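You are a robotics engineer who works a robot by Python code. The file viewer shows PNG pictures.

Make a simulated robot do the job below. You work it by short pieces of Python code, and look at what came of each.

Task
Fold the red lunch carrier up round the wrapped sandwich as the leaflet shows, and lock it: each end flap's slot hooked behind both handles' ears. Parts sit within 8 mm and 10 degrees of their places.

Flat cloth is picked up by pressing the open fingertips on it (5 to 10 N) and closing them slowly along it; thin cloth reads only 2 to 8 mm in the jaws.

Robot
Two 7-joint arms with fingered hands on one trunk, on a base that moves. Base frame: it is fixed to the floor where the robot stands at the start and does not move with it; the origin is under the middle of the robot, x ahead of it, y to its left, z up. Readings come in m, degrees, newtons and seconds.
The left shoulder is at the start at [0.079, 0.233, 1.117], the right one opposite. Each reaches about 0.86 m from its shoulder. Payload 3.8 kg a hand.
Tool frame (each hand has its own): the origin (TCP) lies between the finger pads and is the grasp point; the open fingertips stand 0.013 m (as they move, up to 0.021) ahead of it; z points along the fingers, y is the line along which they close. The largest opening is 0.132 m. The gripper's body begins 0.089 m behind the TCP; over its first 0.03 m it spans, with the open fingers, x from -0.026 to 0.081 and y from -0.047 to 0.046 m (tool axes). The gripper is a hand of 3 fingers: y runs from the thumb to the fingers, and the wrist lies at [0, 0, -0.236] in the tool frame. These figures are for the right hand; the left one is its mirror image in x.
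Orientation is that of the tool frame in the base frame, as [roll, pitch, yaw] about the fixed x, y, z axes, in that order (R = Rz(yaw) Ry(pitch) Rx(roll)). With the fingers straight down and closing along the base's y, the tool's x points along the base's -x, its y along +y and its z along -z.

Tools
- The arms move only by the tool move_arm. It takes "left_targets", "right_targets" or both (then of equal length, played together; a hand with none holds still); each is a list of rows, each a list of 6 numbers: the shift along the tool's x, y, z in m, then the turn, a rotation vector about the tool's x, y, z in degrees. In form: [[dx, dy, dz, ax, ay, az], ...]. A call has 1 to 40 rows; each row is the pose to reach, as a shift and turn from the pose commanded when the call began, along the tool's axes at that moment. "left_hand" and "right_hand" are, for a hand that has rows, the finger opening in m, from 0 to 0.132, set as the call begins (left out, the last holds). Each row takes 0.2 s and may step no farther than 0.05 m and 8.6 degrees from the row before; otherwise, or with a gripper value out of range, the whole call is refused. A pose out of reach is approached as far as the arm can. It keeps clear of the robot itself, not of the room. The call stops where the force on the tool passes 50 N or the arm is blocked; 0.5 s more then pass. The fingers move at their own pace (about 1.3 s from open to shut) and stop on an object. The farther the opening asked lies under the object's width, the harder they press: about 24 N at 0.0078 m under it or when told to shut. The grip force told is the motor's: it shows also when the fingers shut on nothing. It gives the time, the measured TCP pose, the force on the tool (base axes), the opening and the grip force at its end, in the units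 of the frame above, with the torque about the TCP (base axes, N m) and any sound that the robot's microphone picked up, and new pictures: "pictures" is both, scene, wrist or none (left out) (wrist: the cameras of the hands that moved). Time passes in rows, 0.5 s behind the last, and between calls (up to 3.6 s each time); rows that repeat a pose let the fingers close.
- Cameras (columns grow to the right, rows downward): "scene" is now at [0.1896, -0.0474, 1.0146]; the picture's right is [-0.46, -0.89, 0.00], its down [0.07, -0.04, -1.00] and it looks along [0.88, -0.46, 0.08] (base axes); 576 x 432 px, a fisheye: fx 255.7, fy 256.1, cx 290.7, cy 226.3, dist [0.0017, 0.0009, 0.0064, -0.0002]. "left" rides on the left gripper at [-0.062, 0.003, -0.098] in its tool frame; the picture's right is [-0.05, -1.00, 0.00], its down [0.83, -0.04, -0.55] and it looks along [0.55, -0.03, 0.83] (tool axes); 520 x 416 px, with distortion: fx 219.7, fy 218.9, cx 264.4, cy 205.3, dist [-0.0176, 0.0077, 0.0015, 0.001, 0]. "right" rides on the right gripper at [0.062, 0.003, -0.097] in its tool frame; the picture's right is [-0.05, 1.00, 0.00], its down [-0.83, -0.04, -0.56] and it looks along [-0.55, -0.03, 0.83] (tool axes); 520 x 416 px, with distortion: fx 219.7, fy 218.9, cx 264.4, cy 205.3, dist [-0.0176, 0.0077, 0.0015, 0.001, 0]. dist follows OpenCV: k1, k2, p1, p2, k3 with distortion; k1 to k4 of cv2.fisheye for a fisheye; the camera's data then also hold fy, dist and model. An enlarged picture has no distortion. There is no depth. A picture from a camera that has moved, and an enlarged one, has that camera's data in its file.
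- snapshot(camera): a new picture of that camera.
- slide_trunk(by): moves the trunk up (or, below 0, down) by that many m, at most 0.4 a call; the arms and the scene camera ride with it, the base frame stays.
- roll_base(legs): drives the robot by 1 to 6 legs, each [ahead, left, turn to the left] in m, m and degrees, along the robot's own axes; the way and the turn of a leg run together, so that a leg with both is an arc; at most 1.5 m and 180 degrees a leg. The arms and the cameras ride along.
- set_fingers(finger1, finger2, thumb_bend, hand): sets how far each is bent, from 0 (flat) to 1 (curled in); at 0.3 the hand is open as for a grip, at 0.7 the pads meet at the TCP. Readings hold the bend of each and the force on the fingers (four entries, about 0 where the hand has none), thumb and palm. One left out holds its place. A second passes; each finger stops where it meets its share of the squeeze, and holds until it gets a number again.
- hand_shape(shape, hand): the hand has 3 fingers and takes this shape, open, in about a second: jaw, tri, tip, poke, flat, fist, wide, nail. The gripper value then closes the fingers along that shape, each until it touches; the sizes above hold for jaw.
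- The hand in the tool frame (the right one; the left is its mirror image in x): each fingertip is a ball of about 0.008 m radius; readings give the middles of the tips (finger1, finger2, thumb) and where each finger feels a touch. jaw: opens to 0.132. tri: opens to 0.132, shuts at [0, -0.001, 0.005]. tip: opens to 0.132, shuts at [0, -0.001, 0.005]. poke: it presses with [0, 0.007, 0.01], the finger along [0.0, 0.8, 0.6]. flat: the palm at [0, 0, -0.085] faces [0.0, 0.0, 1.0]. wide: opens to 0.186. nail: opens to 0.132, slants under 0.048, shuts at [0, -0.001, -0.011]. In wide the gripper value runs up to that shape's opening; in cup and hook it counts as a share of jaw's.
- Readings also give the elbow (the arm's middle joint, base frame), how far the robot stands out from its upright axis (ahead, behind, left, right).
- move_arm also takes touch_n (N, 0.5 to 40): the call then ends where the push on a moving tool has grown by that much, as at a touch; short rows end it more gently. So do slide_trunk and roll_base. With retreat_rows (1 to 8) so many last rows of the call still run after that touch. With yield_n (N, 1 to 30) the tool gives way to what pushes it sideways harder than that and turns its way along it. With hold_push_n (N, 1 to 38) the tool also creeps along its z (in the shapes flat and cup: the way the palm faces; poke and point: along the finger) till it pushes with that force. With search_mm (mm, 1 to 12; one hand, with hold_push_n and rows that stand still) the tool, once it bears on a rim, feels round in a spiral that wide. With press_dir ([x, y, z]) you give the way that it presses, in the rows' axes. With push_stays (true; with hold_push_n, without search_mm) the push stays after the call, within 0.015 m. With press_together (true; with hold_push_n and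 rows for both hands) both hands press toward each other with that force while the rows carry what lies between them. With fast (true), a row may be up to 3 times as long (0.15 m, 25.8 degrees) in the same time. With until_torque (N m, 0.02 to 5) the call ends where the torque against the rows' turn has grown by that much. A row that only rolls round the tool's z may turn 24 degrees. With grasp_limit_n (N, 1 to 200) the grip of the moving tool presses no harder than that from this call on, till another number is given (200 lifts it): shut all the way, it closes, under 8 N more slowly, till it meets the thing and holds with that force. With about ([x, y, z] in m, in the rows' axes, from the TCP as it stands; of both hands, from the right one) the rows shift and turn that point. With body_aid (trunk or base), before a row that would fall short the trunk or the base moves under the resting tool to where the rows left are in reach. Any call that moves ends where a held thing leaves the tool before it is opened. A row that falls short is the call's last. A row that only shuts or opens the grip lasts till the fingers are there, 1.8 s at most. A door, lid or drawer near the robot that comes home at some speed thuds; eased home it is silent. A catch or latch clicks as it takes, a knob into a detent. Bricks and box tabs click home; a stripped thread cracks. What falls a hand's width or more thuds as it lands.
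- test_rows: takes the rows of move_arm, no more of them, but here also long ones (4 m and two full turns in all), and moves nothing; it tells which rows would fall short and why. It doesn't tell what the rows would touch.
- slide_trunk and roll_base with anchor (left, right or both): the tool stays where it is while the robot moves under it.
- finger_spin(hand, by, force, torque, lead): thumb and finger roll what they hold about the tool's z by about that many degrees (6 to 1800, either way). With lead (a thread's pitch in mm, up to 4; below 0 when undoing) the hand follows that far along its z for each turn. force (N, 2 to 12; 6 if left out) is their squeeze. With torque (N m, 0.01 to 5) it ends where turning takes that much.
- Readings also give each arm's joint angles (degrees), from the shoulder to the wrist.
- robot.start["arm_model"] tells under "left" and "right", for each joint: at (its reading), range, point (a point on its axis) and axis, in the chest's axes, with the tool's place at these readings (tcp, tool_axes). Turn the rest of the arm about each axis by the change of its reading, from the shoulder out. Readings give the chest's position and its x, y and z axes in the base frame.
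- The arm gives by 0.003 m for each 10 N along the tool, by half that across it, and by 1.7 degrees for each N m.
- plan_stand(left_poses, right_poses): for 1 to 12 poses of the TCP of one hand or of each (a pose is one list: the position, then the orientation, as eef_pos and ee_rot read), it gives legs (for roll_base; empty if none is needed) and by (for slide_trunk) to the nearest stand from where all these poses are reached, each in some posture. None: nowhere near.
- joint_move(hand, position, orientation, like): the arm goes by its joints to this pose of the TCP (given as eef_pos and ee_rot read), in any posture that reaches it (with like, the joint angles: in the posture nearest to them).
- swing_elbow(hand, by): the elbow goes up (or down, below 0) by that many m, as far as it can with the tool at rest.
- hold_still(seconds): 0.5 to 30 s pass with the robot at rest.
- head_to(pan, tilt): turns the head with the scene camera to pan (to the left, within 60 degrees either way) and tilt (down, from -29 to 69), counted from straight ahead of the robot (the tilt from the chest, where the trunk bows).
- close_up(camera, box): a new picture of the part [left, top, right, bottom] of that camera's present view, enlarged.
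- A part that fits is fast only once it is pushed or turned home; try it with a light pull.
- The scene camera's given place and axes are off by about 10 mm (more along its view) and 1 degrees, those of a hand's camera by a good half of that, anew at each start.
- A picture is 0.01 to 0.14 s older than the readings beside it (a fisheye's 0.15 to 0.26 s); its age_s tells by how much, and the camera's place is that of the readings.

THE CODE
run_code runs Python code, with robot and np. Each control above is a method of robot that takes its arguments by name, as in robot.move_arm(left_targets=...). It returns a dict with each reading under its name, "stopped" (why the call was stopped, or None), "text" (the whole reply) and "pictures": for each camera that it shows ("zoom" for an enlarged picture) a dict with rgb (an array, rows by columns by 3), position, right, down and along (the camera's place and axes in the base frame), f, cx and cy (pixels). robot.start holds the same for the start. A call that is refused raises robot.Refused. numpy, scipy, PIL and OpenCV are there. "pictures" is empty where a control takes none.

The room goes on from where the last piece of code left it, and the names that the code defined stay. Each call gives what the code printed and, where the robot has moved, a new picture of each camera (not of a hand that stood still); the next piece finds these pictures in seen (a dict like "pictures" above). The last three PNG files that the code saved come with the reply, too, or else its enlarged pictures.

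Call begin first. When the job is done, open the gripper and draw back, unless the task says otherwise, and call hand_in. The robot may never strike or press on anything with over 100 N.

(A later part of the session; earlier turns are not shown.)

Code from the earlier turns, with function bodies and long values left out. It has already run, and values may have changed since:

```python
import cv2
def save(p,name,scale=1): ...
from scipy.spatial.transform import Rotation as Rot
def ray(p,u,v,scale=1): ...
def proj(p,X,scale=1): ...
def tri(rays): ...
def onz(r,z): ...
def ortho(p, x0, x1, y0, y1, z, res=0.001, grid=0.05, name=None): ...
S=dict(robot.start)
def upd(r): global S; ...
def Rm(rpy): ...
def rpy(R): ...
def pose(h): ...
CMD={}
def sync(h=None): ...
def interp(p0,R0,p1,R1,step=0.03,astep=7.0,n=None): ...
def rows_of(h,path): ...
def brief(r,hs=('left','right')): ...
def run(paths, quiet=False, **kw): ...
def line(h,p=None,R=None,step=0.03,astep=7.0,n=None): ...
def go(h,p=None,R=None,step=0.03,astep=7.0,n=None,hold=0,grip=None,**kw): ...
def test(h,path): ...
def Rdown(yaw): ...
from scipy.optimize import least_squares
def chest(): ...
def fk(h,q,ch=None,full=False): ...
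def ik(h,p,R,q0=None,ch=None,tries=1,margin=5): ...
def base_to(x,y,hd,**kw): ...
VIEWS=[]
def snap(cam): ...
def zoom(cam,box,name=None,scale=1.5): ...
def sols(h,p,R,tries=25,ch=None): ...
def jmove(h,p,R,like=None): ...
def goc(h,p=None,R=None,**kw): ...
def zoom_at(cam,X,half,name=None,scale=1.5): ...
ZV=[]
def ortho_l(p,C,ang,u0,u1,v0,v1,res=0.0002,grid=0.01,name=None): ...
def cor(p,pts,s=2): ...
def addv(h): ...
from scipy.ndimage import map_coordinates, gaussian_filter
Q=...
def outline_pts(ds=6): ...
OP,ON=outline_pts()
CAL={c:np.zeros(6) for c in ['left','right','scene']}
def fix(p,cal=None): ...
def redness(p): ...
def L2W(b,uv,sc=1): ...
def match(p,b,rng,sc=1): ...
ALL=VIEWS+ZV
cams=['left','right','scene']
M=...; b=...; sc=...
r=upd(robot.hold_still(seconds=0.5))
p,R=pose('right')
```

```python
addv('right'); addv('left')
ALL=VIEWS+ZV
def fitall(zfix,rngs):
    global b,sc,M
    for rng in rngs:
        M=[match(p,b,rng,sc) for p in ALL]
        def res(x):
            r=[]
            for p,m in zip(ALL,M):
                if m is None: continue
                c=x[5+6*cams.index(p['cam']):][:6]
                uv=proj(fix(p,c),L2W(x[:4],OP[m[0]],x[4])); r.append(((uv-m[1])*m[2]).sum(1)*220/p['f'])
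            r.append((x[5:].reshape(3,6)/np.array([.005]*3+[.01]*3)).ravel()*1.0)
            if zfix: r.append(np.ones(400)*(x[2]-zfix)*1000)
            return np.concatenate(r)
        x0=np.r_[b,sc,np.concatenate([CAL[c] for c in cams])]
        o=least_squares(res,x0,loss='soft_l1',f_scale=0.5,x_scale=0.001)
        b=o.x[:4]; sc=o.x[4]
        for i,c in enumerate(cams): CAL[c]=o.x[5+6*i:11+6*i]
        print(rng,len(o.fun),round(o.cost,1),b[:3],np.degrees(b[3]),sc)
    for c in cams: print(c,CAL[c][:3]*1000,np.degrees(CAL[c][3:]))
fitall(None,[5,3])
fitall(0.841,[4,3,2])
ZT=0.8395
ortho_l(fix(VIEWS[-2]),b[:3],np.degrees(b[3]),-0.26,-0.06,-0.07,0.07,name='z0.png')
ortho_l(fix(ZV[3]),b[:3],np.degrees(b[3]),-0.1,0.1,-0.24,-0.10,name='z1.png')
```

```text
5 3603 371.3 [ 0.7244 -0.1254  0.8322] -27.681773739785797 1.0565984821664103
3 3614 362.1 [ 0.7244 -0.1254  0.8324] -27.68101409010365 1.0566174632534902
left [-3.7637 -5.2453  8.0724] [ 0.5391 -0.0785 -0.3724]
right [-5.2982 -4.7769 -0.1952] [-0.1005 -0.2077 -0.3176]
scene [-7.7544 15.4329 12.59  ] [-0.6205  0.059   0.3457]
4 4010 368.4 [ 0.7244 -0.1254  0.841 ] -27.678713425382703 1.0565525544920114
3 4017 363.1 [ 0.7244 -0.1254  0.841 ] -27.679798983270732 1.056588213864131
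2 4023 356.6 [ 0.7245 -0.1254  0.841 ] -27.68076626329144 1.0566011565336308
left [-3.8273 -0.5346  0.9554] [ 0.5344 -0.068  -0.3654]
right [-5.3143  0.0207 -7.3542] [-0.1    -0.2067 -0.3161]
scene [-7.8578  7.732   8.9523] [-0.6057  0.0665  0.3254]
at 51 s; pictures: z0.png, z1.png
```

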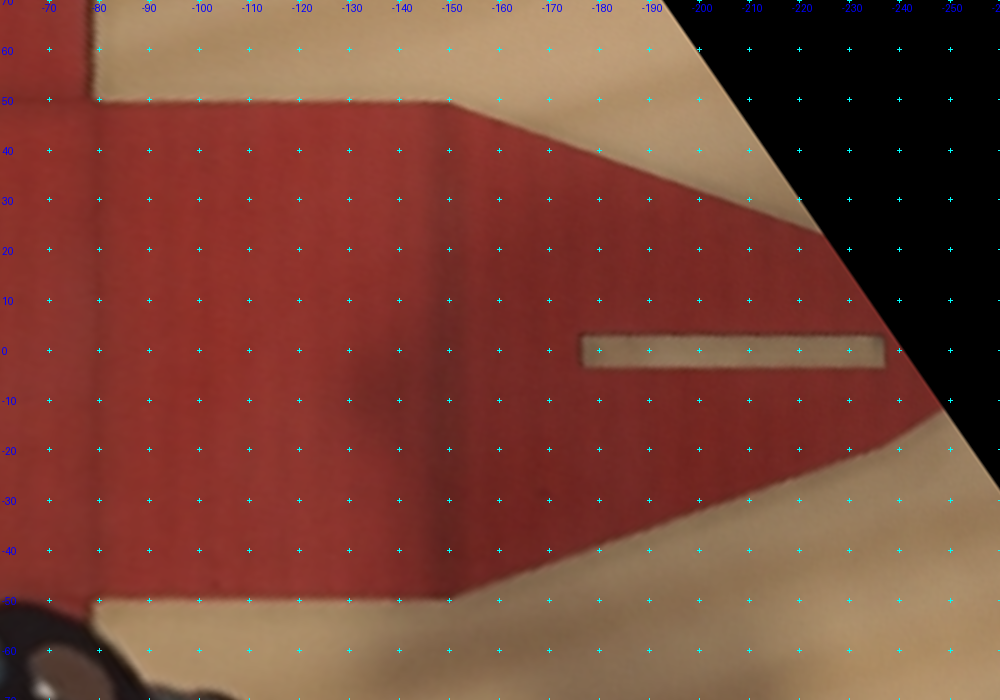

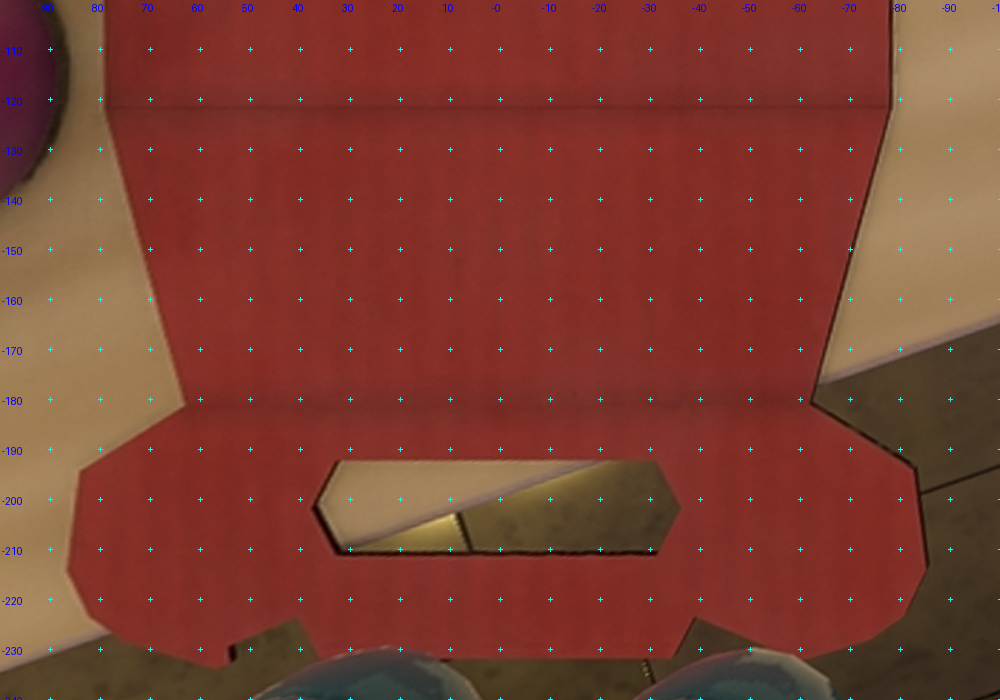

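```python
def label(p):
    a=np.asarray(p['rgb']).astype(float)
    m=((a[...,1]>a[...,0]*1.35)&(a[...,1]>a[...,2]*1.1)&(a[...,1]>60)).astype(np.uint8)
    return m
def label_ray(p,guess):
    q=fix(p); g=proj(q,guess)[0]; m=label(p); m=cv2.morphologyEx(m,cv2.MORPH_CLOSE,np.ones((3,3)))
    cs,_=cv2.findContours(m,cv2.RETR_EXTERNAL,cv2.CHAIN_APPROX_NONE)
    cs=[c for c in cs if len(c)>15]
    c=min(cs,key=lambda c:np.linalg.norm(c[:,0].mean(0)-g)); e=cv2.fitEllipse(cv2.convexHull(c) if len(cv2.convexHull(c))>5 else c)
    return ray(q,*e[0]),np.linalg.norm(np.array(e[0])-g)
goc('right',[0.60,-0.30,1.03],Rdown(100),grip=0.132)
goc('right',[0.63,-0.41,1.06],Rdown(98)); pv=addv('right')
g=np.array([0.63,-0.40,0.885]); rs=[]
for p in VIEWS:
    try:
        r_,d=label_ray(p,g)
        if d<14: rs.append(r_)
    except Exception as e: pass
SW,err=tri(rs); print(SW,np.round(err,4))
ortho_l(fix(pv),SW,8,-0.07,0.07,-0.09,0.09,name='z0.png')
zs=zoom_at('scene',SW,60,'z1.png')
```

```text
t=52.1 stopped=None
 right: p=[0.5993, -0.3004, 1.0302] rot=[180.0, 0.0, -79.6] F=[0.4, -0.4, -0.1] gap=0.1316 gf=0.1
 >> right joints allow a turn about the tool's z of: [160.0, -220.0]
t=53.5 stopped=None
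 right: p=[0.6306, -0.4106, 1.0587] rot=[180.0, 0.4, -82.2] F=[0.8, 0.7, 0.1] gap=0.1317 gf=0.0
 >> right joints allow a turn about the tool's z of: [160.0, -200.0]
[ 0.6354 -0.4028  0.8824] [0.0007 0.0012 0.0012 0.0018 0.0005 0.0002 0.0007 0.0011 0.0005 0.0008]
at 53 s; pictures: scene, right, z0.png, z1.png
```

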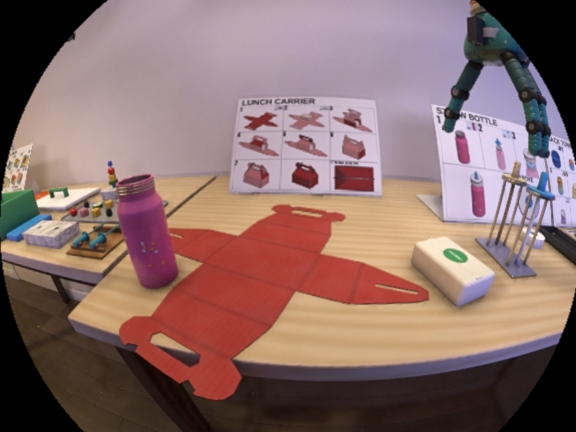

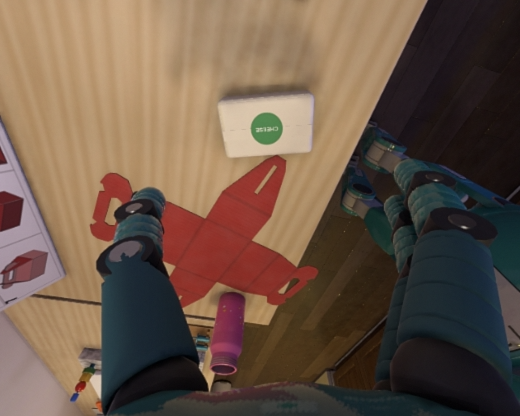

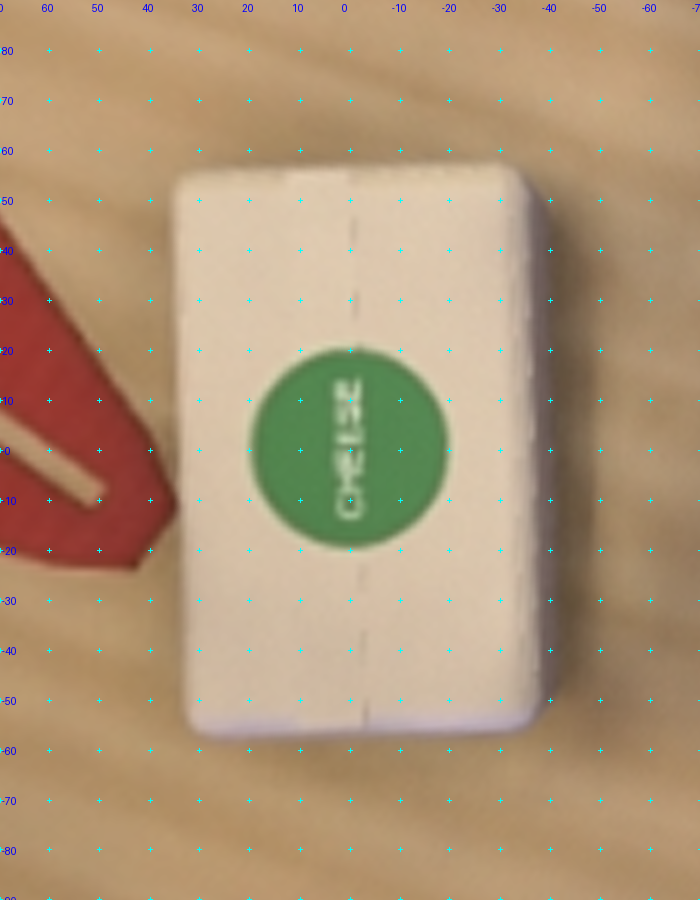

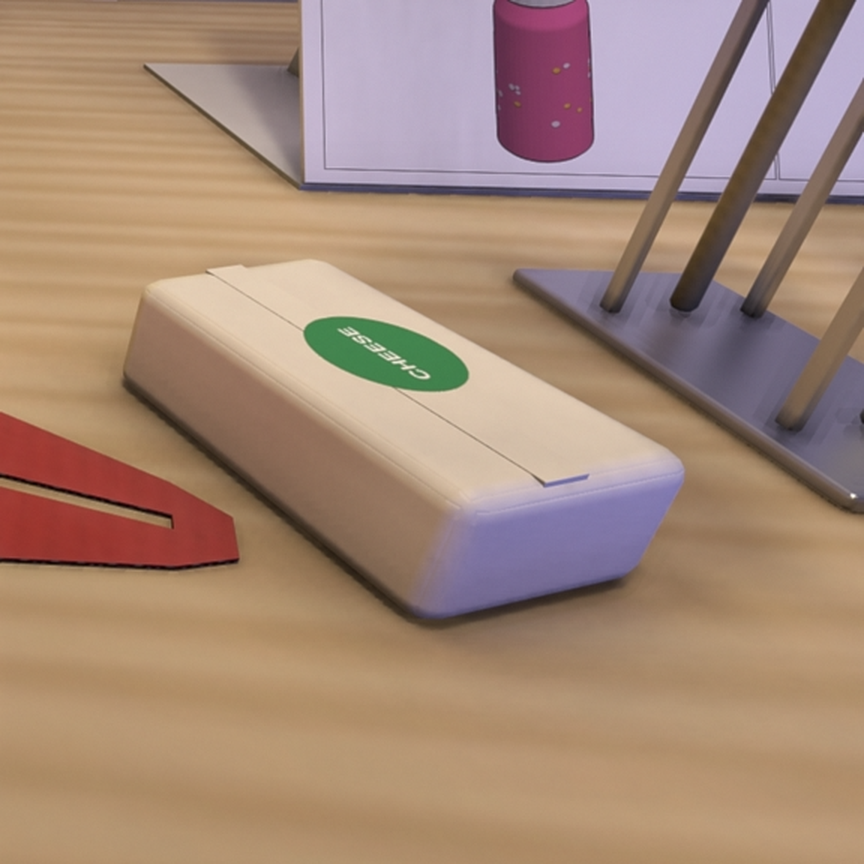

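```python
def settle(h,p,R,n=2,tol=0.0007,**kw):
    for i in range(n):
        sync(h); a,B=pose(h)
        if np.linalg.norm(a-p)<tol and np.degrees(np.linalg.norm(Rot.from_matrix(B.T@R).as_rotvec()))<0.3: break
        go(h,p,R,hold=1,quiet=True,**kw)
    sync(h)
SWc=np.array([0.6354,-0.4035,0.866])
goc('right',SWc+[0,0,0.15],Rdown(9.4),grip=0.105); print(S['right_joint angles'],S['right_elbow'])
goc('right',SWc+[0,0,0.06],Rdown(9.4)); settle('right',SWc+[0,0,0.06],Rdown(9.4)); print(S['right_joint angles'],S['right_elbow'],S['right_fingertips'])
```

```text
t=56.5 stopped=None
 right: p=[0.6372, -0.4043, 1.0175] rot=[-179.9, -0.1, -170.6] F=[0.1, 0.0, 1.1] gap=0.103 gf=0.1
 >> right joints allow a turn about the tool's z of: [70.0, -290.0]
[115.5, 57.5, -108.1, 88.5, -63.6, 72.6, 116.6] [0.3888, -0.5522, 1.3292]
t=57.9 stopped=None
 right: p=[0.6316, -0.4027, 0.926] rot=[-179.9, -0.1, -170.5] F=[-0.1, 0.2, 0.2] gap=0.103 gf=0.1
 >> right joints allow a turn about the tool's z of: [70.0, -290.0]
[108.1, 53.5, -111.9, 88.8, -68.4, 62.3, 118.6] [0.4086, -0.5456, 1.2932] [[0.0125, 0.059, 0.0053], [-0.0124, 0.0594, 0.0047], [0.0, -0.0608, 0.004]]
at 59 s; pictures: scene, right
```

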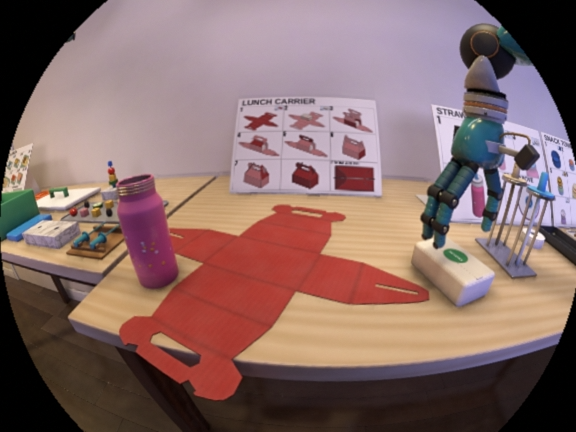

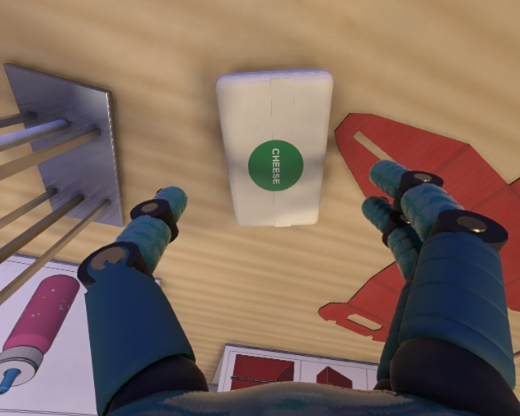

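```python
print(pose('right')[0])
r=go('right',SWc,Rdown(9.4),step=0.012,hold=1,touch_n=5)
settle('right',SWc,Rdown(9.4)); print(pose('right')[0])
r=go('right',hold=7,grip=0.05,grasp_limit_n=9)
print(S['right_fingertips'],S['right_finger forces'])
```

```text
[ 0.6366 -0.4032  0.9254]
t=61.2 stopped=stopped in row 4 (right hand): the force on the tool changed by as much as was asked; the commanded pose now lies on the row's line, as far along as the tool got
 right: p=[0.6358, -0.4038, 0.8941] rot=[-179.8, -0.2, -170.6] F=[-0.2, -0.3, 1.2] gap=0.103 gf=0.1
 >> right_touch: [-, -, [-0.0019, -0.0639, 0.0127]]
 >> right joints allow a turn about the tool's z of: [70.0, -290.0]
 >> stopped in row 4 (right hand): the force on the tool changed by as much as was asked; the commanded pose now lies on the row's line, as far along as the tool got
[ 0.6403 -0.4033  0.8888]
t=66.8 stopped=None
 right: p=[0.6416, -0.4018, 0.8913] rot=[-174.7, 1.0, -171.5] F=[1.0, -2.7, 15.4] gap=0.0473 gf=0.0
 >> left_mean force: [-0.11, -0.04, -0.06]
 >> right_mean force: [0.42, -3.64, 11.79]
 >> right_touch: [-, -, [0.0042, -0.0354, 0.0139]]
 >> right joints allow a turn about the tool's z of: [50.0, -300.0]
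 >> stops so far: 1, the hardest at 60 N
[[0.0118, 0.0336, 0.0045], [-0.0129, 0.0326, 0.0052], [-0.0001, -0.0323, 0.0044]] [0.1, 0.0, 0.1, 0.0, 15.6, 0.0]
at 67 s; hardest force stop 60 N; pictures: scene, right
```

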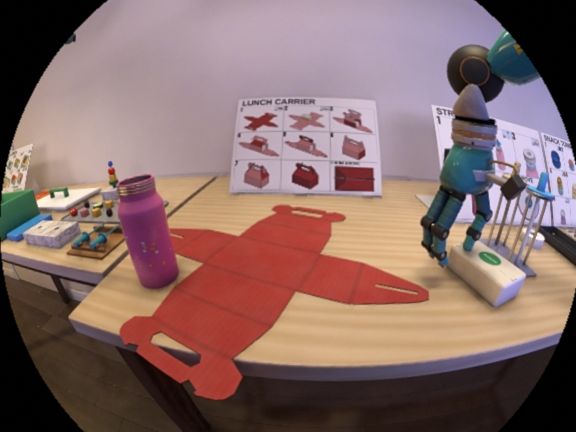

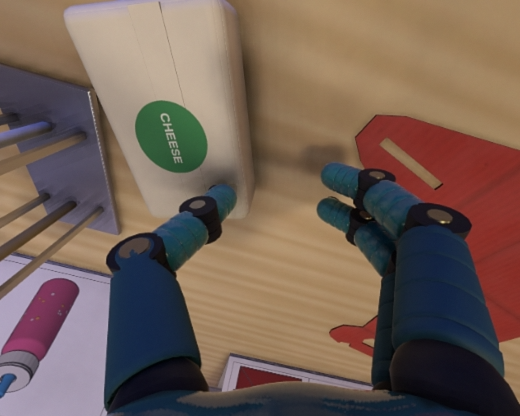

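```python
sync('right'); p,R=pose('right')
r=go('right',p+[0,0,0.03],R,step=0.008)
sync('right')
r=go('right',[0.635,-0.40,0.99],Rdown(9.4),step=0.02,hold=1,grip=0.105); sync('right')
pv=snap('right'); pv['cam']='right'
ps=snap('scene'); ps['cam']='scene'
g=np.array([0.62,-0.46,0.8824])
r1,d=label_ray(pv,g); print(onz(r1,0.8824),d); r2,d=label_ray(ps,g); print(onz(r2,0.8824),tri([r1,r2]))
ortho(fix(pv),0.5,0.78,-0.62,-0.3,0.8824,res=0.0004,grid=0.02,name='z0.png')
zs=zoom_at('scene',g,60,'z1.png')
```

```text
t=68.7 stopped=None
 right: p=[0.6398, -0.4011, 0.9138] rot=[-175.7, 0.8, -171.3] F=[-0.2, 0.1, 0.1] gap=0.0491 gf=0.1
 >> right joints allow a turn about the tool's z of: [50.0, -300.0]
 >> stops so far: 1, the hardest at 60 N
t=70.0 stopped=None
 right: p=[0.6362, -0.4039, 0.9903] rot=[-179.9, 0.0, -170.7] F=[0.5, -0.1, -1.0] gap=0.1038 gf=0.1
 >> right joints allow a turn about the tool's z of: [70.0, -290.0]
 >> stops so far: 1, the hardest at 60 N
[ 0.616  -0.4636  0.8824] 6.397667715154494
[ 0.6164 -0.4635  0.8824] (array([ 0.6161, -0.4634,  0.8825]), [0.0001631244077289076, 0.00016312440772877013])
at 70 s; pictures: scene, right, z0.png, z1.png
```

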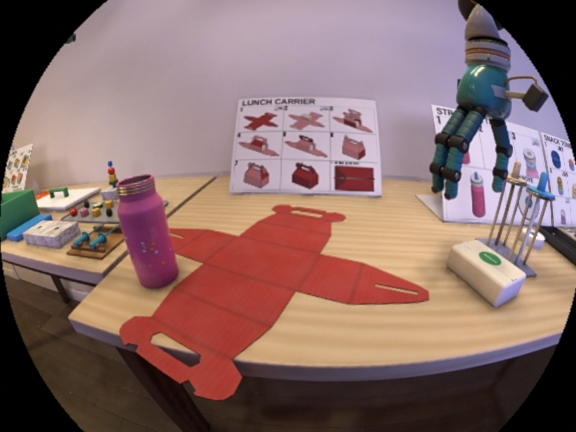

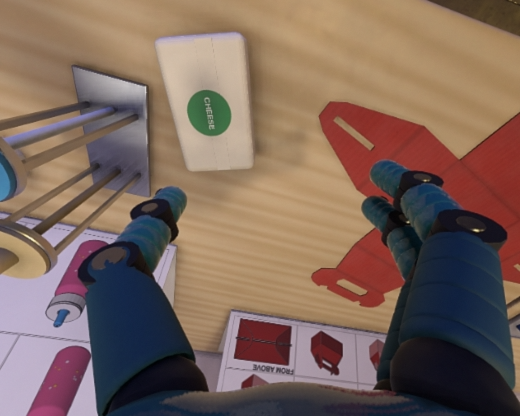

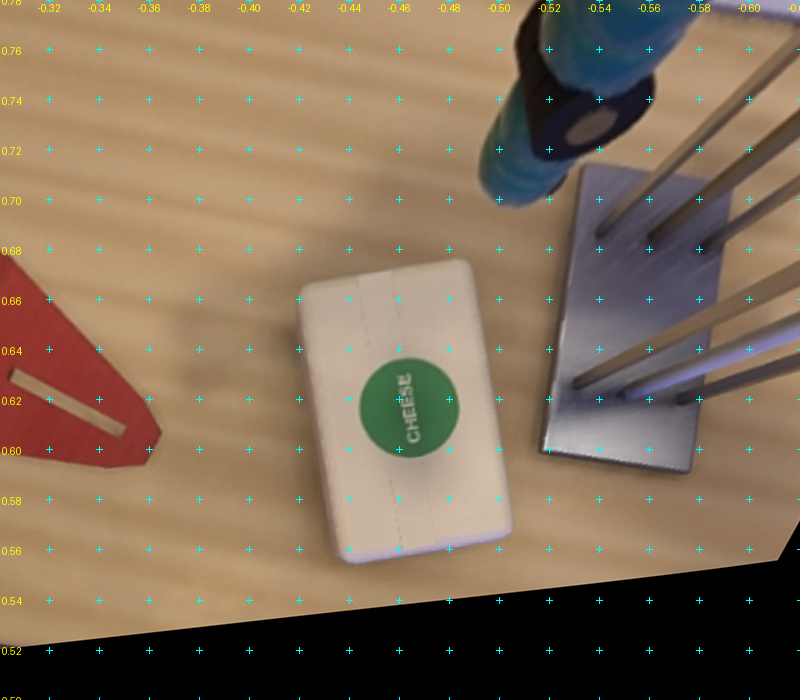

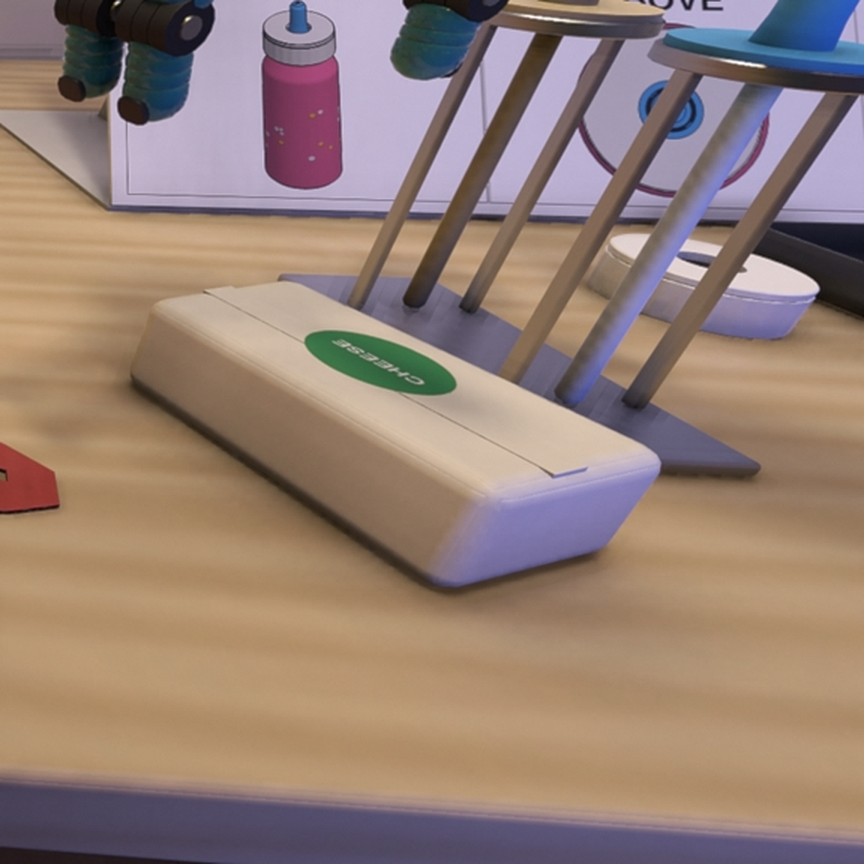

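```python
class Halt(Exception): pass
def settle(h,p,R,n=2,tol=0.0008,**kw):
    for i in range(n):
        a,B=pose(h); e=np.array(p)-a; E=R@B.T
        if np.linalg.norm(e)<tol and np.degrees(np.linalg.norm(Rot.from_matrix(E).as_rotvec()))<0.35: break
        if np.linalg.norm(e)>0.008: raise Halt('settle: too far %s'%e)
        c,Rc=CMD[h]
        r=go(h,c+e,E@Rc,hold=1,quiet=True,touch_n=kw.get('touch_n',5))
        if r['stopped']: brief(r,[h]); raise Halt('settle stopped')
    print('settled',h,(pose(h)[0]-p)*1000)
def goc(h,p=None,R=None,**kw):
    path=line(h,p,R,kw.pop('step',0.03),kw.pop('astep',7.0))
    t=robot.test_rows(**{h+'_targets':rows_of(h,path[:40])})['text']
    if 'every row is in reach' not in t: raise Halt('NOT MOVED: '+t)
    path+=[path[-1]]*kw.pop('hold',1)
    g=kw.pop('grip',None)
    if g is not None: kw[h+'_hand']=g
    r=run({h:path},**kw)
    if r['stopped']: raise Halt('stopped')
    return r
def brief(r,hs=('left','right')):
    s=f"t={r.get('time_s')}"+(f" STOPPED={r.get('stopped')[:110]}" if r.get('stopped') else '')
    for h in hs:
        s+=f"\n {h}: p={S[h+'_eef_pos']} rot={S[h+'_ee_rot']} F={S[h+'_ft_force']} gap={S[h+'_finger_gap']} gf={S[h+'_finger_force']} q={np.round(S[h+'_joint angles']).astype(int).tolist()}"
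    for l in r['text'].split('\n'):
        key=l.split(':')[0]
        if key not in robot.start and not l.startswith(('at ','stopped in','stops so far')) and 'joints allow' not in l: s+='\n >> '+l
    print(s)
V=[fix(p) for p in VIEWS]
# blue spout tip / disks: picked in the earlier views
print('blue top',tri([ray(V[1],55,66),ray(fix(ps),545,173)]))
print('blue disk',tri([ray(V[1],78,64),ray(fix(ps),538,192)]))
print('tan disk',tri([ray(V[1],70,114),ray(fix(ps),513,179)]))
print('post',onz(ray(fix(pv),133,118),0.843),onz(ray(fix(pv),137,177),0.843))
print('bottle top',tri([ray(fix(ZV[0]),767,752,2),ray(fix(ZV[1]),258,695,2),ray(V[7],300,73),ray(fix(ps),136,180)]))
print('table edge',onz(ray(fix(ZV[0]),806,0,2),ZT),onz(ray(fix(ZV[0]),905,655,2),ZT),onz(ray(fix(ZV[1]),1039,507,2),ZT), onz(ray(fix(ZV[0]),305,832,2),ZT))
print('leaflet',onz(ray(V[1],281,263),ZT),onz(ray(V[1],175,234),ZT))
```

```text
blue top (array([ 0.6312, -0.5719,  1.019 ]), [0.0020334560407548542, 0.0020334560407547454])
blue disk (array([ 0.6313, -0.5694,  0.9855]), [0.0007348754115863757, 0.0007348754115864141])
tan disk (array([ 0.6993, -0.5771,  0.9866]), [2.667736444034559e-05, 2.6677364440333626e-05])
post [ 0.6393 -0.5556  0.843 ] [ 0.713 -0.566  0.843]
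bottle top (array([0.6802, 0.0333, 0.9886]), [0.0008439788092191333, 0.0019646677123879874, 0.004129962578024871, 0.003723704934150041])
table edge [ 0.5213 -0.2296  0.8395] [0.579  0.1521 0.8395] [ 0.5048 -0.3343  0.8395] [1.0631 0.0815 0.8395]
leaflet [ 0.9664 -0.0839  0.8395] [ 1.0005 -0.4048  0.8395]
at 70 s; pictures: none, as the robot has not moved
```

```python
def find_sw(cam,g,z=0.8824):
    p=snap(cam); p['cam']=cam
    r1,d=label_ray(p,g); return onz(r1,z)
SWc=np.array([0.6162,-0.4635,0.866]); Rs=Rdown(9.0)
goc('right',[0.6162,-0.43,0.91],Rs,grip=0.095,step=0.02)
goc('right',[0.6162,-0.4635,0.91],Rs,step=0.01,touch_n=3)
settle('right',SWc+[0,0,0.044],Rs)
print(find_sw('right',SWc+[0,0,0.016]),find_sw('scene',SWc+[0,0,0.016]))
```

```text
t=71.4
 right: p=[0.6141, -0.4275, 0.9101] rot=[-179.8, 0.0, -170.7] F=[0.4, -0.2, 0.3] gap=0.0953 gf=0.1 q=[106, 58, -113, 94, -72, 60, 119]
t=73.8
 right: p=[0.6145, -0.46, 0.9099] rot=[-179.9, 0.0, -170.7] F=[0.3, 0.4, 0.5] gap=0.0953 gf=0.0 q=[105, 61, -113, 92, -72, 60, 115]
settled right [ 1.4 -1.  -0.6]
[ 0.6152 -0.4632  0.8824] [ 0.6146 -0.4654  0.8824]
at 75 s; pictures: scene, right
```

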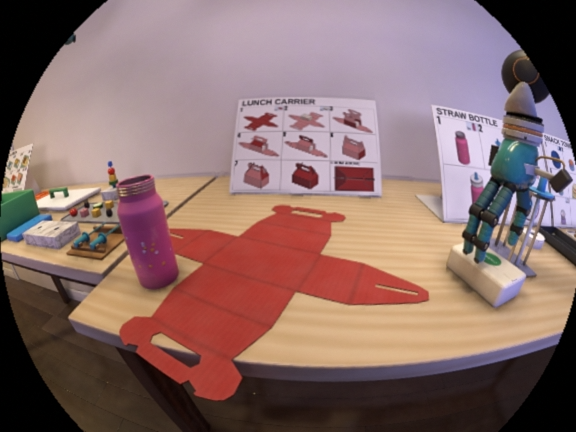

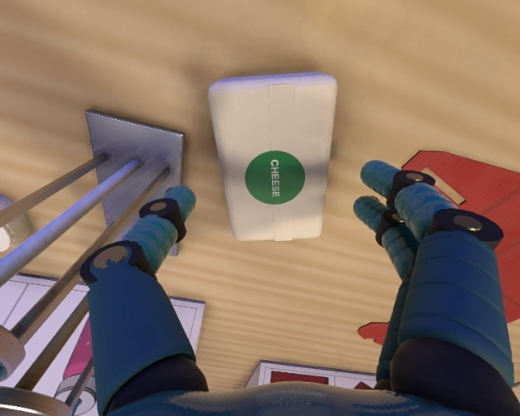

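```python
def rel(h,d,**kw): return goc(h,CMD[h][0]+np.array(d,float),**kw)
rel('right',[-0.001,0.0005,-0.044],step=0.01,touch_n=3)
r=go('right',hold=6,grip=0.05,grasp_limit_n=9)
print(S['right_fingertips'],S['right_finger forces'])
```

```text
t=77.2
 right: p=[0.6163, -0.466, 0.8653] rot=[-179.9, -0.1, -171.2] F=[-0.4, 0.2, -0.4] gap=0.0953 gf=0.1 q=[100, 59, -114, 90, -74, 56, 115]
t=79.6
 right: p=[0.6162, -0.4662, 0.8652] rot=[-179.9, 0.0, -171.2] F=[0.8, -0.7, -0.8] gap=0.0692 gf=9.2 q=[100, 59, -114, 90, -74, 56, 115]
 >> left_mean force: [-0.11, 0.07, 0.08]
 >> right_mean force: [-0.07, 0.17, -0.05]
 >> right_touch: [[0.0105, 0.034, 0.0045], [-0.0118, 0.0338, 0.0056], [0.0004, -0.0402, 0.0039]]
[[0.0119, 0.0401, 0.0052], [-0.0122, 0.0401, 0.0054], [0.0003, -0.0468, 0.0043]] [4.3, 4.3, 0.0, 0.1, 8.5, 0.0]
at 80 s; pictures: scene, right
```

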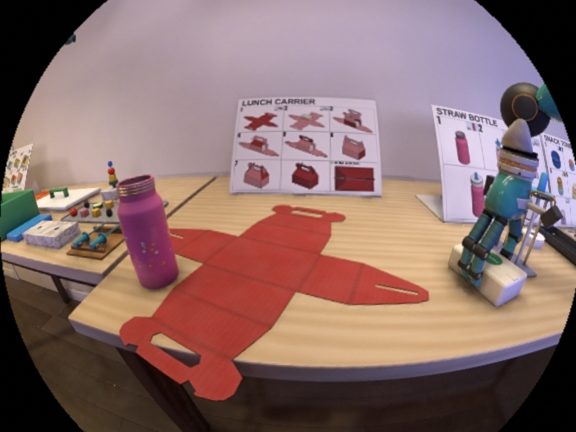

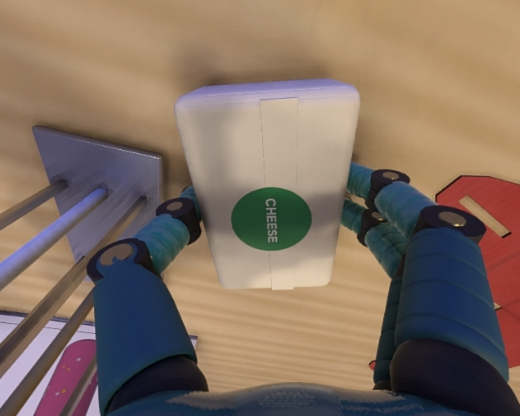

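```python
rel('right',[0,0.004,0.02],step=0.008)
rel('right',[0.0,0.06,0.02],step=0.015)
r=upd(robot.hold_still(seconds=1.5)); brief(r,['right'])
pv=snap('right'); pv['cam']='right'
p,R=pose('right')
top=p+[0,0,0.8824-0.8652]
ortho_l(fix(pv),top,9.0,-0.07,0.07,-0.09,0.09,name='z0.png')
print(onz(label_ray(pv,top)[0],top[2])-p)
```

```text
t=80.6
 right: p=[0.6166, -0.4594, 0.885] rot=[-179.9, 0.0, -171.2] F=[-0.1, -0.2, -1.3] gap=0.0692 gf=9.3 q=[102, 60, -113, 91, -73, 58, 116]
 >> right_touch: [[0.0115, 0.0344, 0.0048], [-0.011, 0.0341, 0.0042], [-0.0002, -0.0402, 0.0034]]
t=82.2
 right: p=[0.6167, -0.3997, 0.9054] rot=[-179.9, 0.0, -171.2] F=[-0.3, 0.1, -1.1] gap=0.0692 gf=8.9 q=[107, 54, -113, 94, -72, 59, 124]
 >> right_touch: [[0.0112, 0.034, 0.0056], [-0.0127, 0.0336, 0.005], [0.0004, -0.0402, 0.0031]]
t=83.7
 right: p=[0.6167, -0.3999, 0.9053] rot=[-179.9, 0.0, -171.2] F=[0.4, 0.2, -1.6] gap=0.0692 gf=8.9 q=[107, 54, -113, 94, -72, 59, 124]
 >> left_mean force: [0.18, -0.2, 0.03]
 >> right_mean force: [-0.27, -0.02, -1.41]
 >> right_touch: [[0.0114, 0.0339, 0.005], [-0.0121, 0.034, 0.0049], [-0.0001, -0.0403, 0.0034]]
[-0.0082 -0.0032  0.0172]
at 84 s; pictures: scene, right, z0.png
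```

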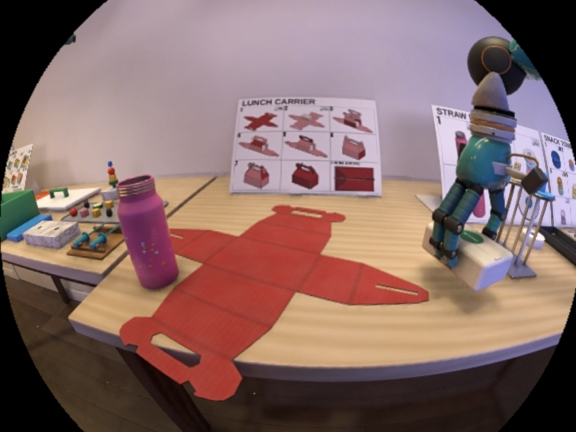

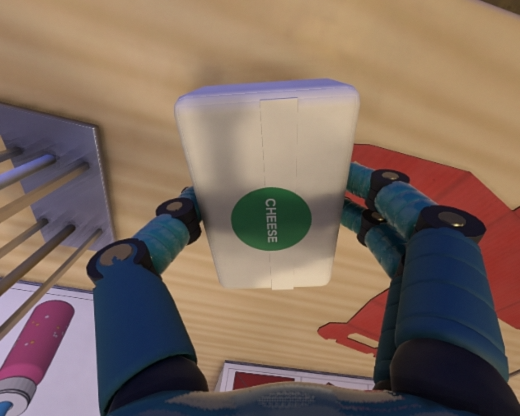

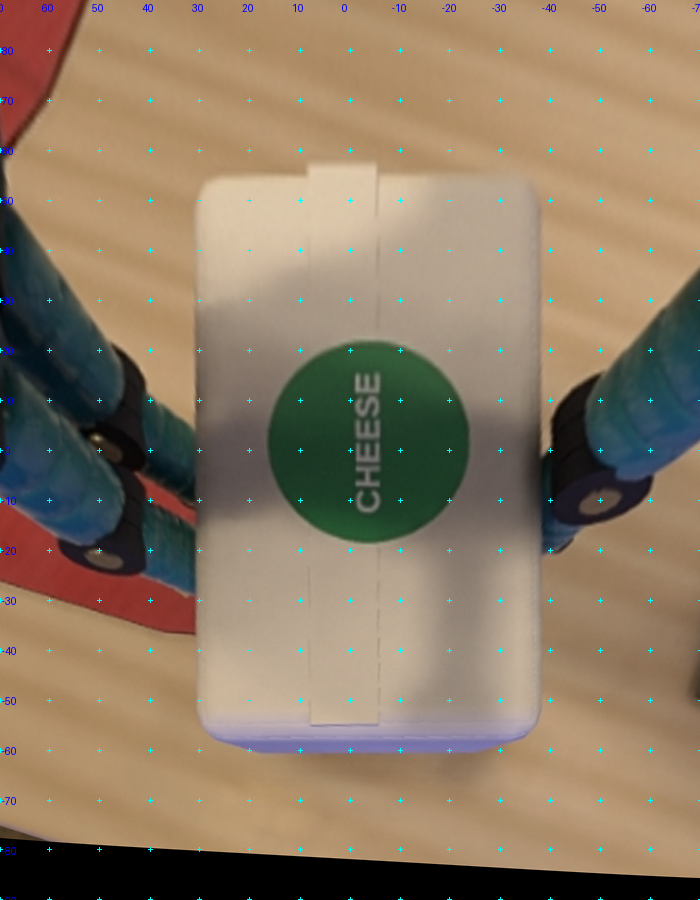

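```python
def fitflat(ps,b0,mask=None,rngs=(10,6,3,2)):
    bb=b0.copy()
    for rng in rngs:
        M=[match(p,bb,rng,sc) for p in ps]
        if mask is not None:
            M=[None if m is None else tuple(a[mask(OP[m[0]]*sc)] for a in m) for m in M]
        def res(x):
            return np.concatenate([((proj(fix(p),L2W(np.r_[x[0],x[1],bb[2],x[2]],OP[m[0]],sc))-m[1])*m[2]).sum(1)*220/p['f'] for p,m in zip(ps,M) if m is not None and len(m[0])])
        o=least_squares(res,bb[[0,1,3]],loss='soft_l1',f_scale=0.5,x_scale=0.001); bb[[0,1,3]]=o.x
    print('blank',bb[:3],round(np.degrees(bb[3]),2),'n',len(o.fun),'med',np.median(abs(o.fun)).round(2)); return bb
def cam(c):
    p=snap(c); p['cam']=c; return p
Rp=Rdown(np.degrees(b[3])+90)
off=np.array([-0.001,-0.0036,0])
tgt=b[:3]-Rp@off; tgt[2]=0.90
goc('right',tgt+[0,0,0.01],Rp,step=0.025,astep=5)
b=fitflat([cam('scene'),cam('right'),cam('left')],b)
tgt=b[:3]-Rp@off; tgt[2]=0.885
goc('right',tgt,Rp,step=0.01,touch_n=3); settle('right',tgt,Rp)
pv=cam('right'); b1=fitflat([pv],b,rngs=(5,3,2))
```

```text
t=86.7
 right: p=[0.7204, -0.122, 0.9113] rot=[180.0, 0.1, -117.6] F=[-0.4, 0.6, -0.3] gap=0.0693 gf=8.6 q=[103, 0, -97, 28, -67, 79, 64]
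 >> right_touch: [[0.0105, 0.0342, 0.0053], [-0.0126, 0.0341, 0.005], [0.0002, -0.0403, 0.0039]]
blank [ 0.7255 -0.1247  0.841 ] -27.57 n 447 med 0.49
t=88.0
 right: p=[0.7199, -0.1208, 0.8864] rot=[180.0, 0.0, -117.7] F=[0.6, 0.3, -1.6] gap=0.0693 gf=8.8 q=[101, -4, -98, 22, -68, 78, 62]
 >> right_touch: [[0.0108, 0.0341, 0.0048], [-0.012, 0.0345, 0.0046], [-0.0003, -0.0403, 0.0039]]
settled right [-0.0147  1.1911 -1.3   ]
blank [ 0.7241 -0.1246  0.841 ] -27.76 n 104 med 0.48
at 89 s; pictures: scene, right
```

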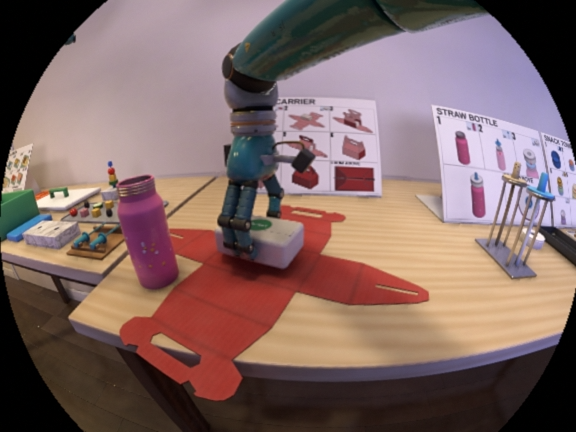

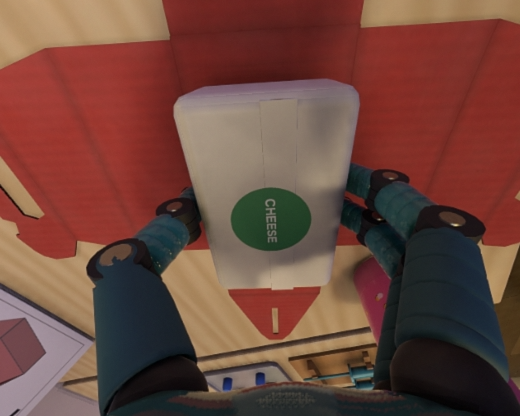

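```python
r=go('right',CMD['right'][0]+[0,-0.0005,-0.022],step=0.003,touch_n=2.5)
print(pose('right')[0]+pose('right')[1]@off-b[:3])
if pose('right')[0][2]<0.8695:
    r=go('right',hold=4,grip=0.10)
    rel('right',[0,0,0.06],step=0.015)
    goc('right',[0.69,-0.17,1.0])
    pv=cam('right'); b=fitflat([pv,cam('scene')],b,rngs=(5,3,2))
    ortho_l(fix(pv),np.r_[b[:2],0.884],np.degrees(b[3]),-0.09,0.09,-0.06,0.06,name='z0.png')
```

```text
t=91.5 STOPPED=stopped in row 8 (right hand): the force on the tool changed by as much as was asked; the commanded pose now l
 right: p=[0.7216, -0.1236, 0.8661] rot=[180.0, 0.1, -117.6] F=[1.1, 1.0, 0.9] gap=0.0687 gf=9.1 q=[98, -8, -95, 13, -72, 79, 57]
 >> right_touch: [[0.011, 0.0341, 0.0055], [-0.0121, 0.0343, 0.0044], [-0.0003, -0.0401, 0.0039]]
 >> right hand out of reach, approached as far as the arm can: row 8 (row 8: the arm is stretched; short by 0.003 m and 0.0 degrees)
[-0.0002  0.0003  0.0251]
t=94.1
 right: p=[0.7206, -0.125, 0.8652] rot=[-179.9, 0.1, -117.6] F=[0.3, -0.8, 0.2] gap=0.0975 gf=0.2 q=[97, -8, -95, 13, -72, 78, 57]
 >> left_mean force: [0.06, -0.05, 0.02]
 >> right_mean force: [0.07, 0.02, 0.32]
t=95.9
 right: p=[0.7232, -0.1264, 0.9235] rot=[-179.9, 0.1, -117.6] F=[0.4, 0.7, 0.5] gap=0.0976 gf=0.1 q=[103, 0, -93, 27, -70, 81, 64]
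t=97.3
 right: p=[0.6906, -0.1729, 0.9979] rot=[-179.8, 0.1, -117.6] F=[-0.7, 0.8, -0.6] gap=0.0976 gf=0.1 q=[109, 21, -90, 59, -71, 82, 76]
blank [ 0.7252 -0.1243  0.841 ] -27.61 n 416 med 0.26
at 97 s; pictures: scene, right, z0.png
```

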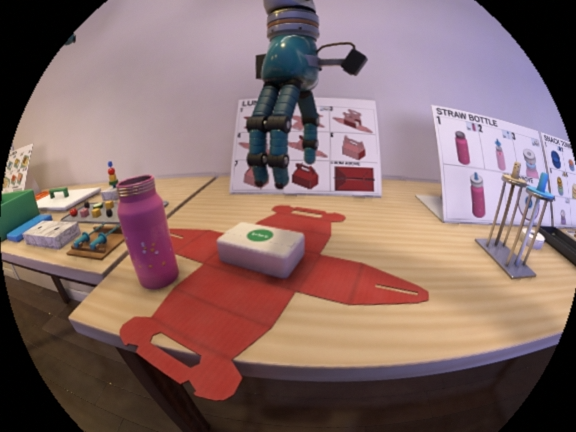

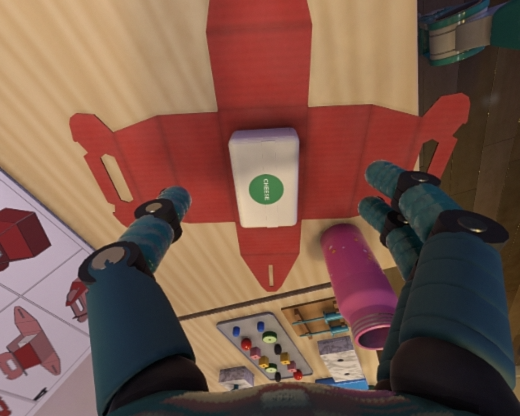

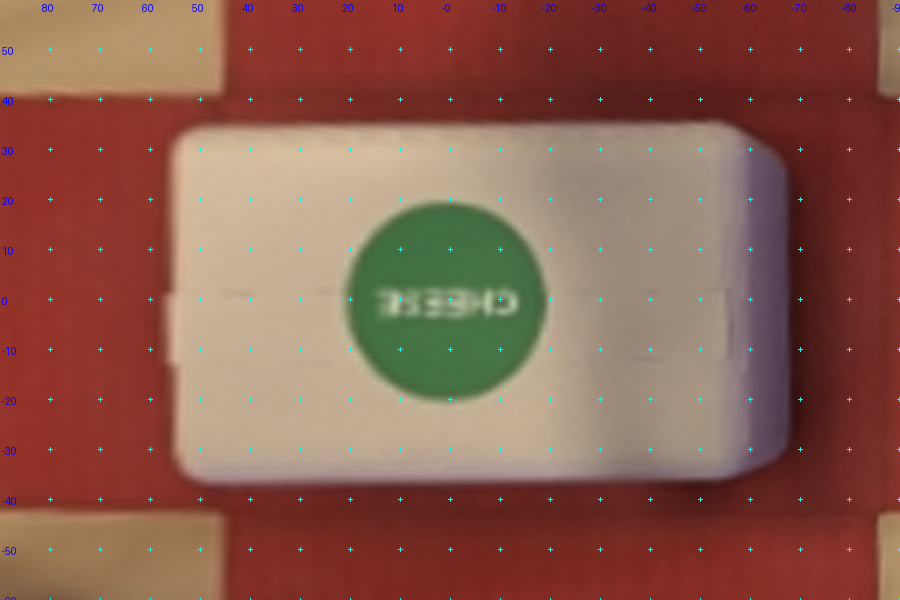

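```python
def axes(bb=None):
    a=(b if bb is None else bb)[3]; return np.array([-np.sin(a),np.cos(a),0]),np.array([np.cos(a),np.sin(a),0])
EZ=np.array([0,0,1.])
def W(u,v,z=0):
    eu,ev=axes(); return np.r_[b[:2],0.841]+(u*eu+v*ev+z*EZ)/1000
def Lc(X):
    eu,ev=axes(); d=np.array(X)-np.r_[b[:2],0.841]; return np.stack([d@eu,d@ev,d@EZ],-1)*1000
def tips(h):
    p,R=pose(h); return np.array([p+R@np.array(t) for t in S[h+'_fingertips']])
Rp=Rdown(np.degrees(b[3])+90)
goc('right',W(-120,0,110),Rp,grip=0.055)
goc('right',W(-120,0,28),Rp,step=0.02)
r=go('right',W(-120,0,5),Rp,step=0.003,touch_n=3)
print(Lc(tips('right')))
assert r['stopped'] and Lc(pose('right')[0])[2]<19
r=go('right',hold=8,hold_push_n=7)
```

```text
t=98.6
 right: p=[0.669, -0.2312, 0.9489] rot=[-179.9, 0.0, -117.6] F=[-0.2, 1.3, -0.9] gap=0.0567 gf=0.1 q=[104, 31, -92, 74, -75, 76, 79]
t=100.2
 right: p=[0.6701, -0.2339, 0.8675] rot=[179.9, 0.1, -117.6] F=[-0.5, 1.5, 0.0] gap=0.0552 gf=0.1 q=[96, 27, -96, 71, -80, 70, 79]
t=101.8 STOPPED=stopped in row 5 (right hand): the force on the tool changed by as much as was asked; the commanded pose now l
 right: p=[0.6699, -0.2339, 0.8553] rot=[179.9, 0.0, -117.6] F=[0.4, 0.3, 0.4] gap=0.0552 gf=0.0 q=[96, 27, -96, 70, -80, 69, 79]
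[[-135.05    -32.7629    9.4602]
 [-110.9502  -33.4688    8.8614]
 [-122.5358   38.5353    9.8358]]
t=103.8
 right: p=[0.6702, -0.2335, 0.8551] rot=[179.6, 0.1, -117.6] F=[-0.3, -1.5, 6.1] gap=0.0547 gf=0.0 q=[96, 27, -96, 70, -80, 69, 78]
 >> left_mean force: [0.14, -0.05, -0.01]
 >> right_mean force: [-0.39, -1.32, 6.94]
 >> right_touch: [[0.0121, 0.0361, 0.0139], [-0.0108, 0.0357, 0.0149], -]
at 104 s; pictures: scene, right
```

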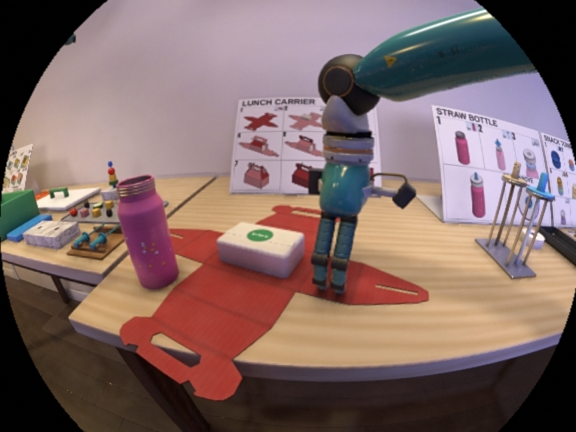

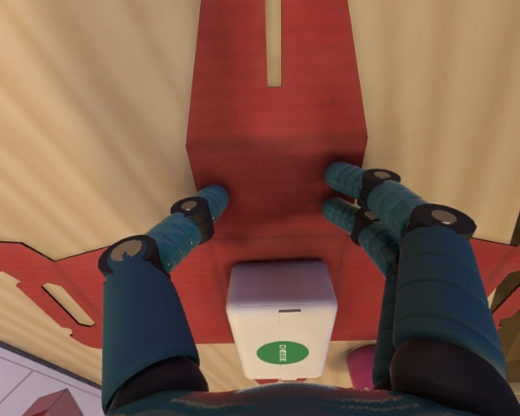

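```python
p0,R0=pose('right'); sync('right')
d=np.array([-0.04,-0.121,0])
r=go('right',p0+d,R0@Rot.from_euler('x',0.8,degrees=True).as_matrix(),step=0.006,hold=1,hold_push_n=7)
g=b.copy(); g[:3]+=(pose('right')[0]-p0)*[1,1,0]
b=fitflat([cam('scene'),cam('left')],g)
```

```text
t=108.8
 right: p=[0.6302, -0.3522, 0.8565] rot=[179.9, 0.5, -117.9] F=[1.1, 2.0, 8.3] gap=0.055 gf=0.0 q=[93, 47, -98, 88, -84, 65, 77]
 >> right_touch: [-, [-0.0099, 0.0353, 0.0137], -]
blank [ 0.6917 -0.2361  0.841 ] -28.98 n 31 med 1.52
at 109 s; pictures: scene, right
```

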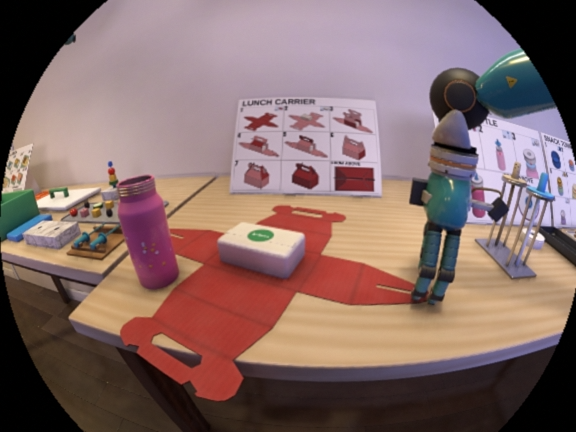

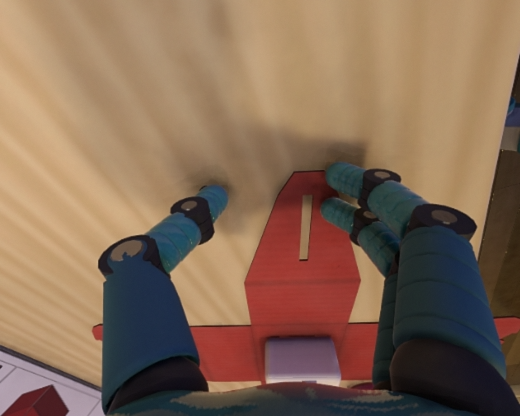

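```python
sync('right')
rel('right',[0,0,0.05],step=0.015)
b=fitflat([cam('scene'),cam('left'),cam('right')],np.r_[0.7252,-0.1243,0.841,np.radians(-27.6)])
goc('right',[0.56,-0.27,0.97],Rdown(150))
r=upd(robot.hand_shape(shape='nail',hand='right')); brief(r,['right'])
r=go('right',hold=5,grip=0.044); print(S['right_fingertips'],S['right_bend'])
zs=zoom_at('scene',pose('right')[0]+[0,0,0.03],90,'z0.png')
```

```text
t=110.1
 right: p=[0.6306, -0.3547, 0.9032] rot=[-179.2, -0.1, -117.8] F=[-0.1, 1.0, -0.4] gap=0.0555 gf=0.1 q=[97, 50, -96, 92, -82, 69, 78]
blank [ 0.7242 -0.1262  0.841 ] -27.58 n 522 med 0.25
t=113.8
 right: p=[0.5584, -0.2698, 0.965] rot=[179.5, -0.7, -29.8] F=[0.5, -0.9, 0.4] gap=0.0555 gf=0.1 q=[102, 48, -89, 108, -81, 76, 9]
t=114.7
 right: p=[0.5583, -0.2698, 0.965] rot=[179.5, -0.7, -29.8] F=[-0.5, 0.8, 0.5] gap=0.1313 gf=0.0 q=[102, 48, -89, 108, -81, 76, 9]
t=117.9
 right: p=[0.5583, -0.2698, 0.965] rot=[179.5, -0.7, -29.8] F=[-0.2, -0.7, 0.2] gap=0.0417 gf=0.0 q=[102, 48, -89, 108, -81, 76, 9]
 >> left_mean force: [0.08, -0.1, 0.01]
 >> right_mean force: [0.03, -0.03, -0.03]
[[0.0124, 0.0291, -0.0114], [-0.0123, 0.0292, -0.0112], [-0.0001, -0.0311, -0.0112]] [0.61, 0.61, 0.42]
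at 118 s; pictures: scene, right, z0.png
```

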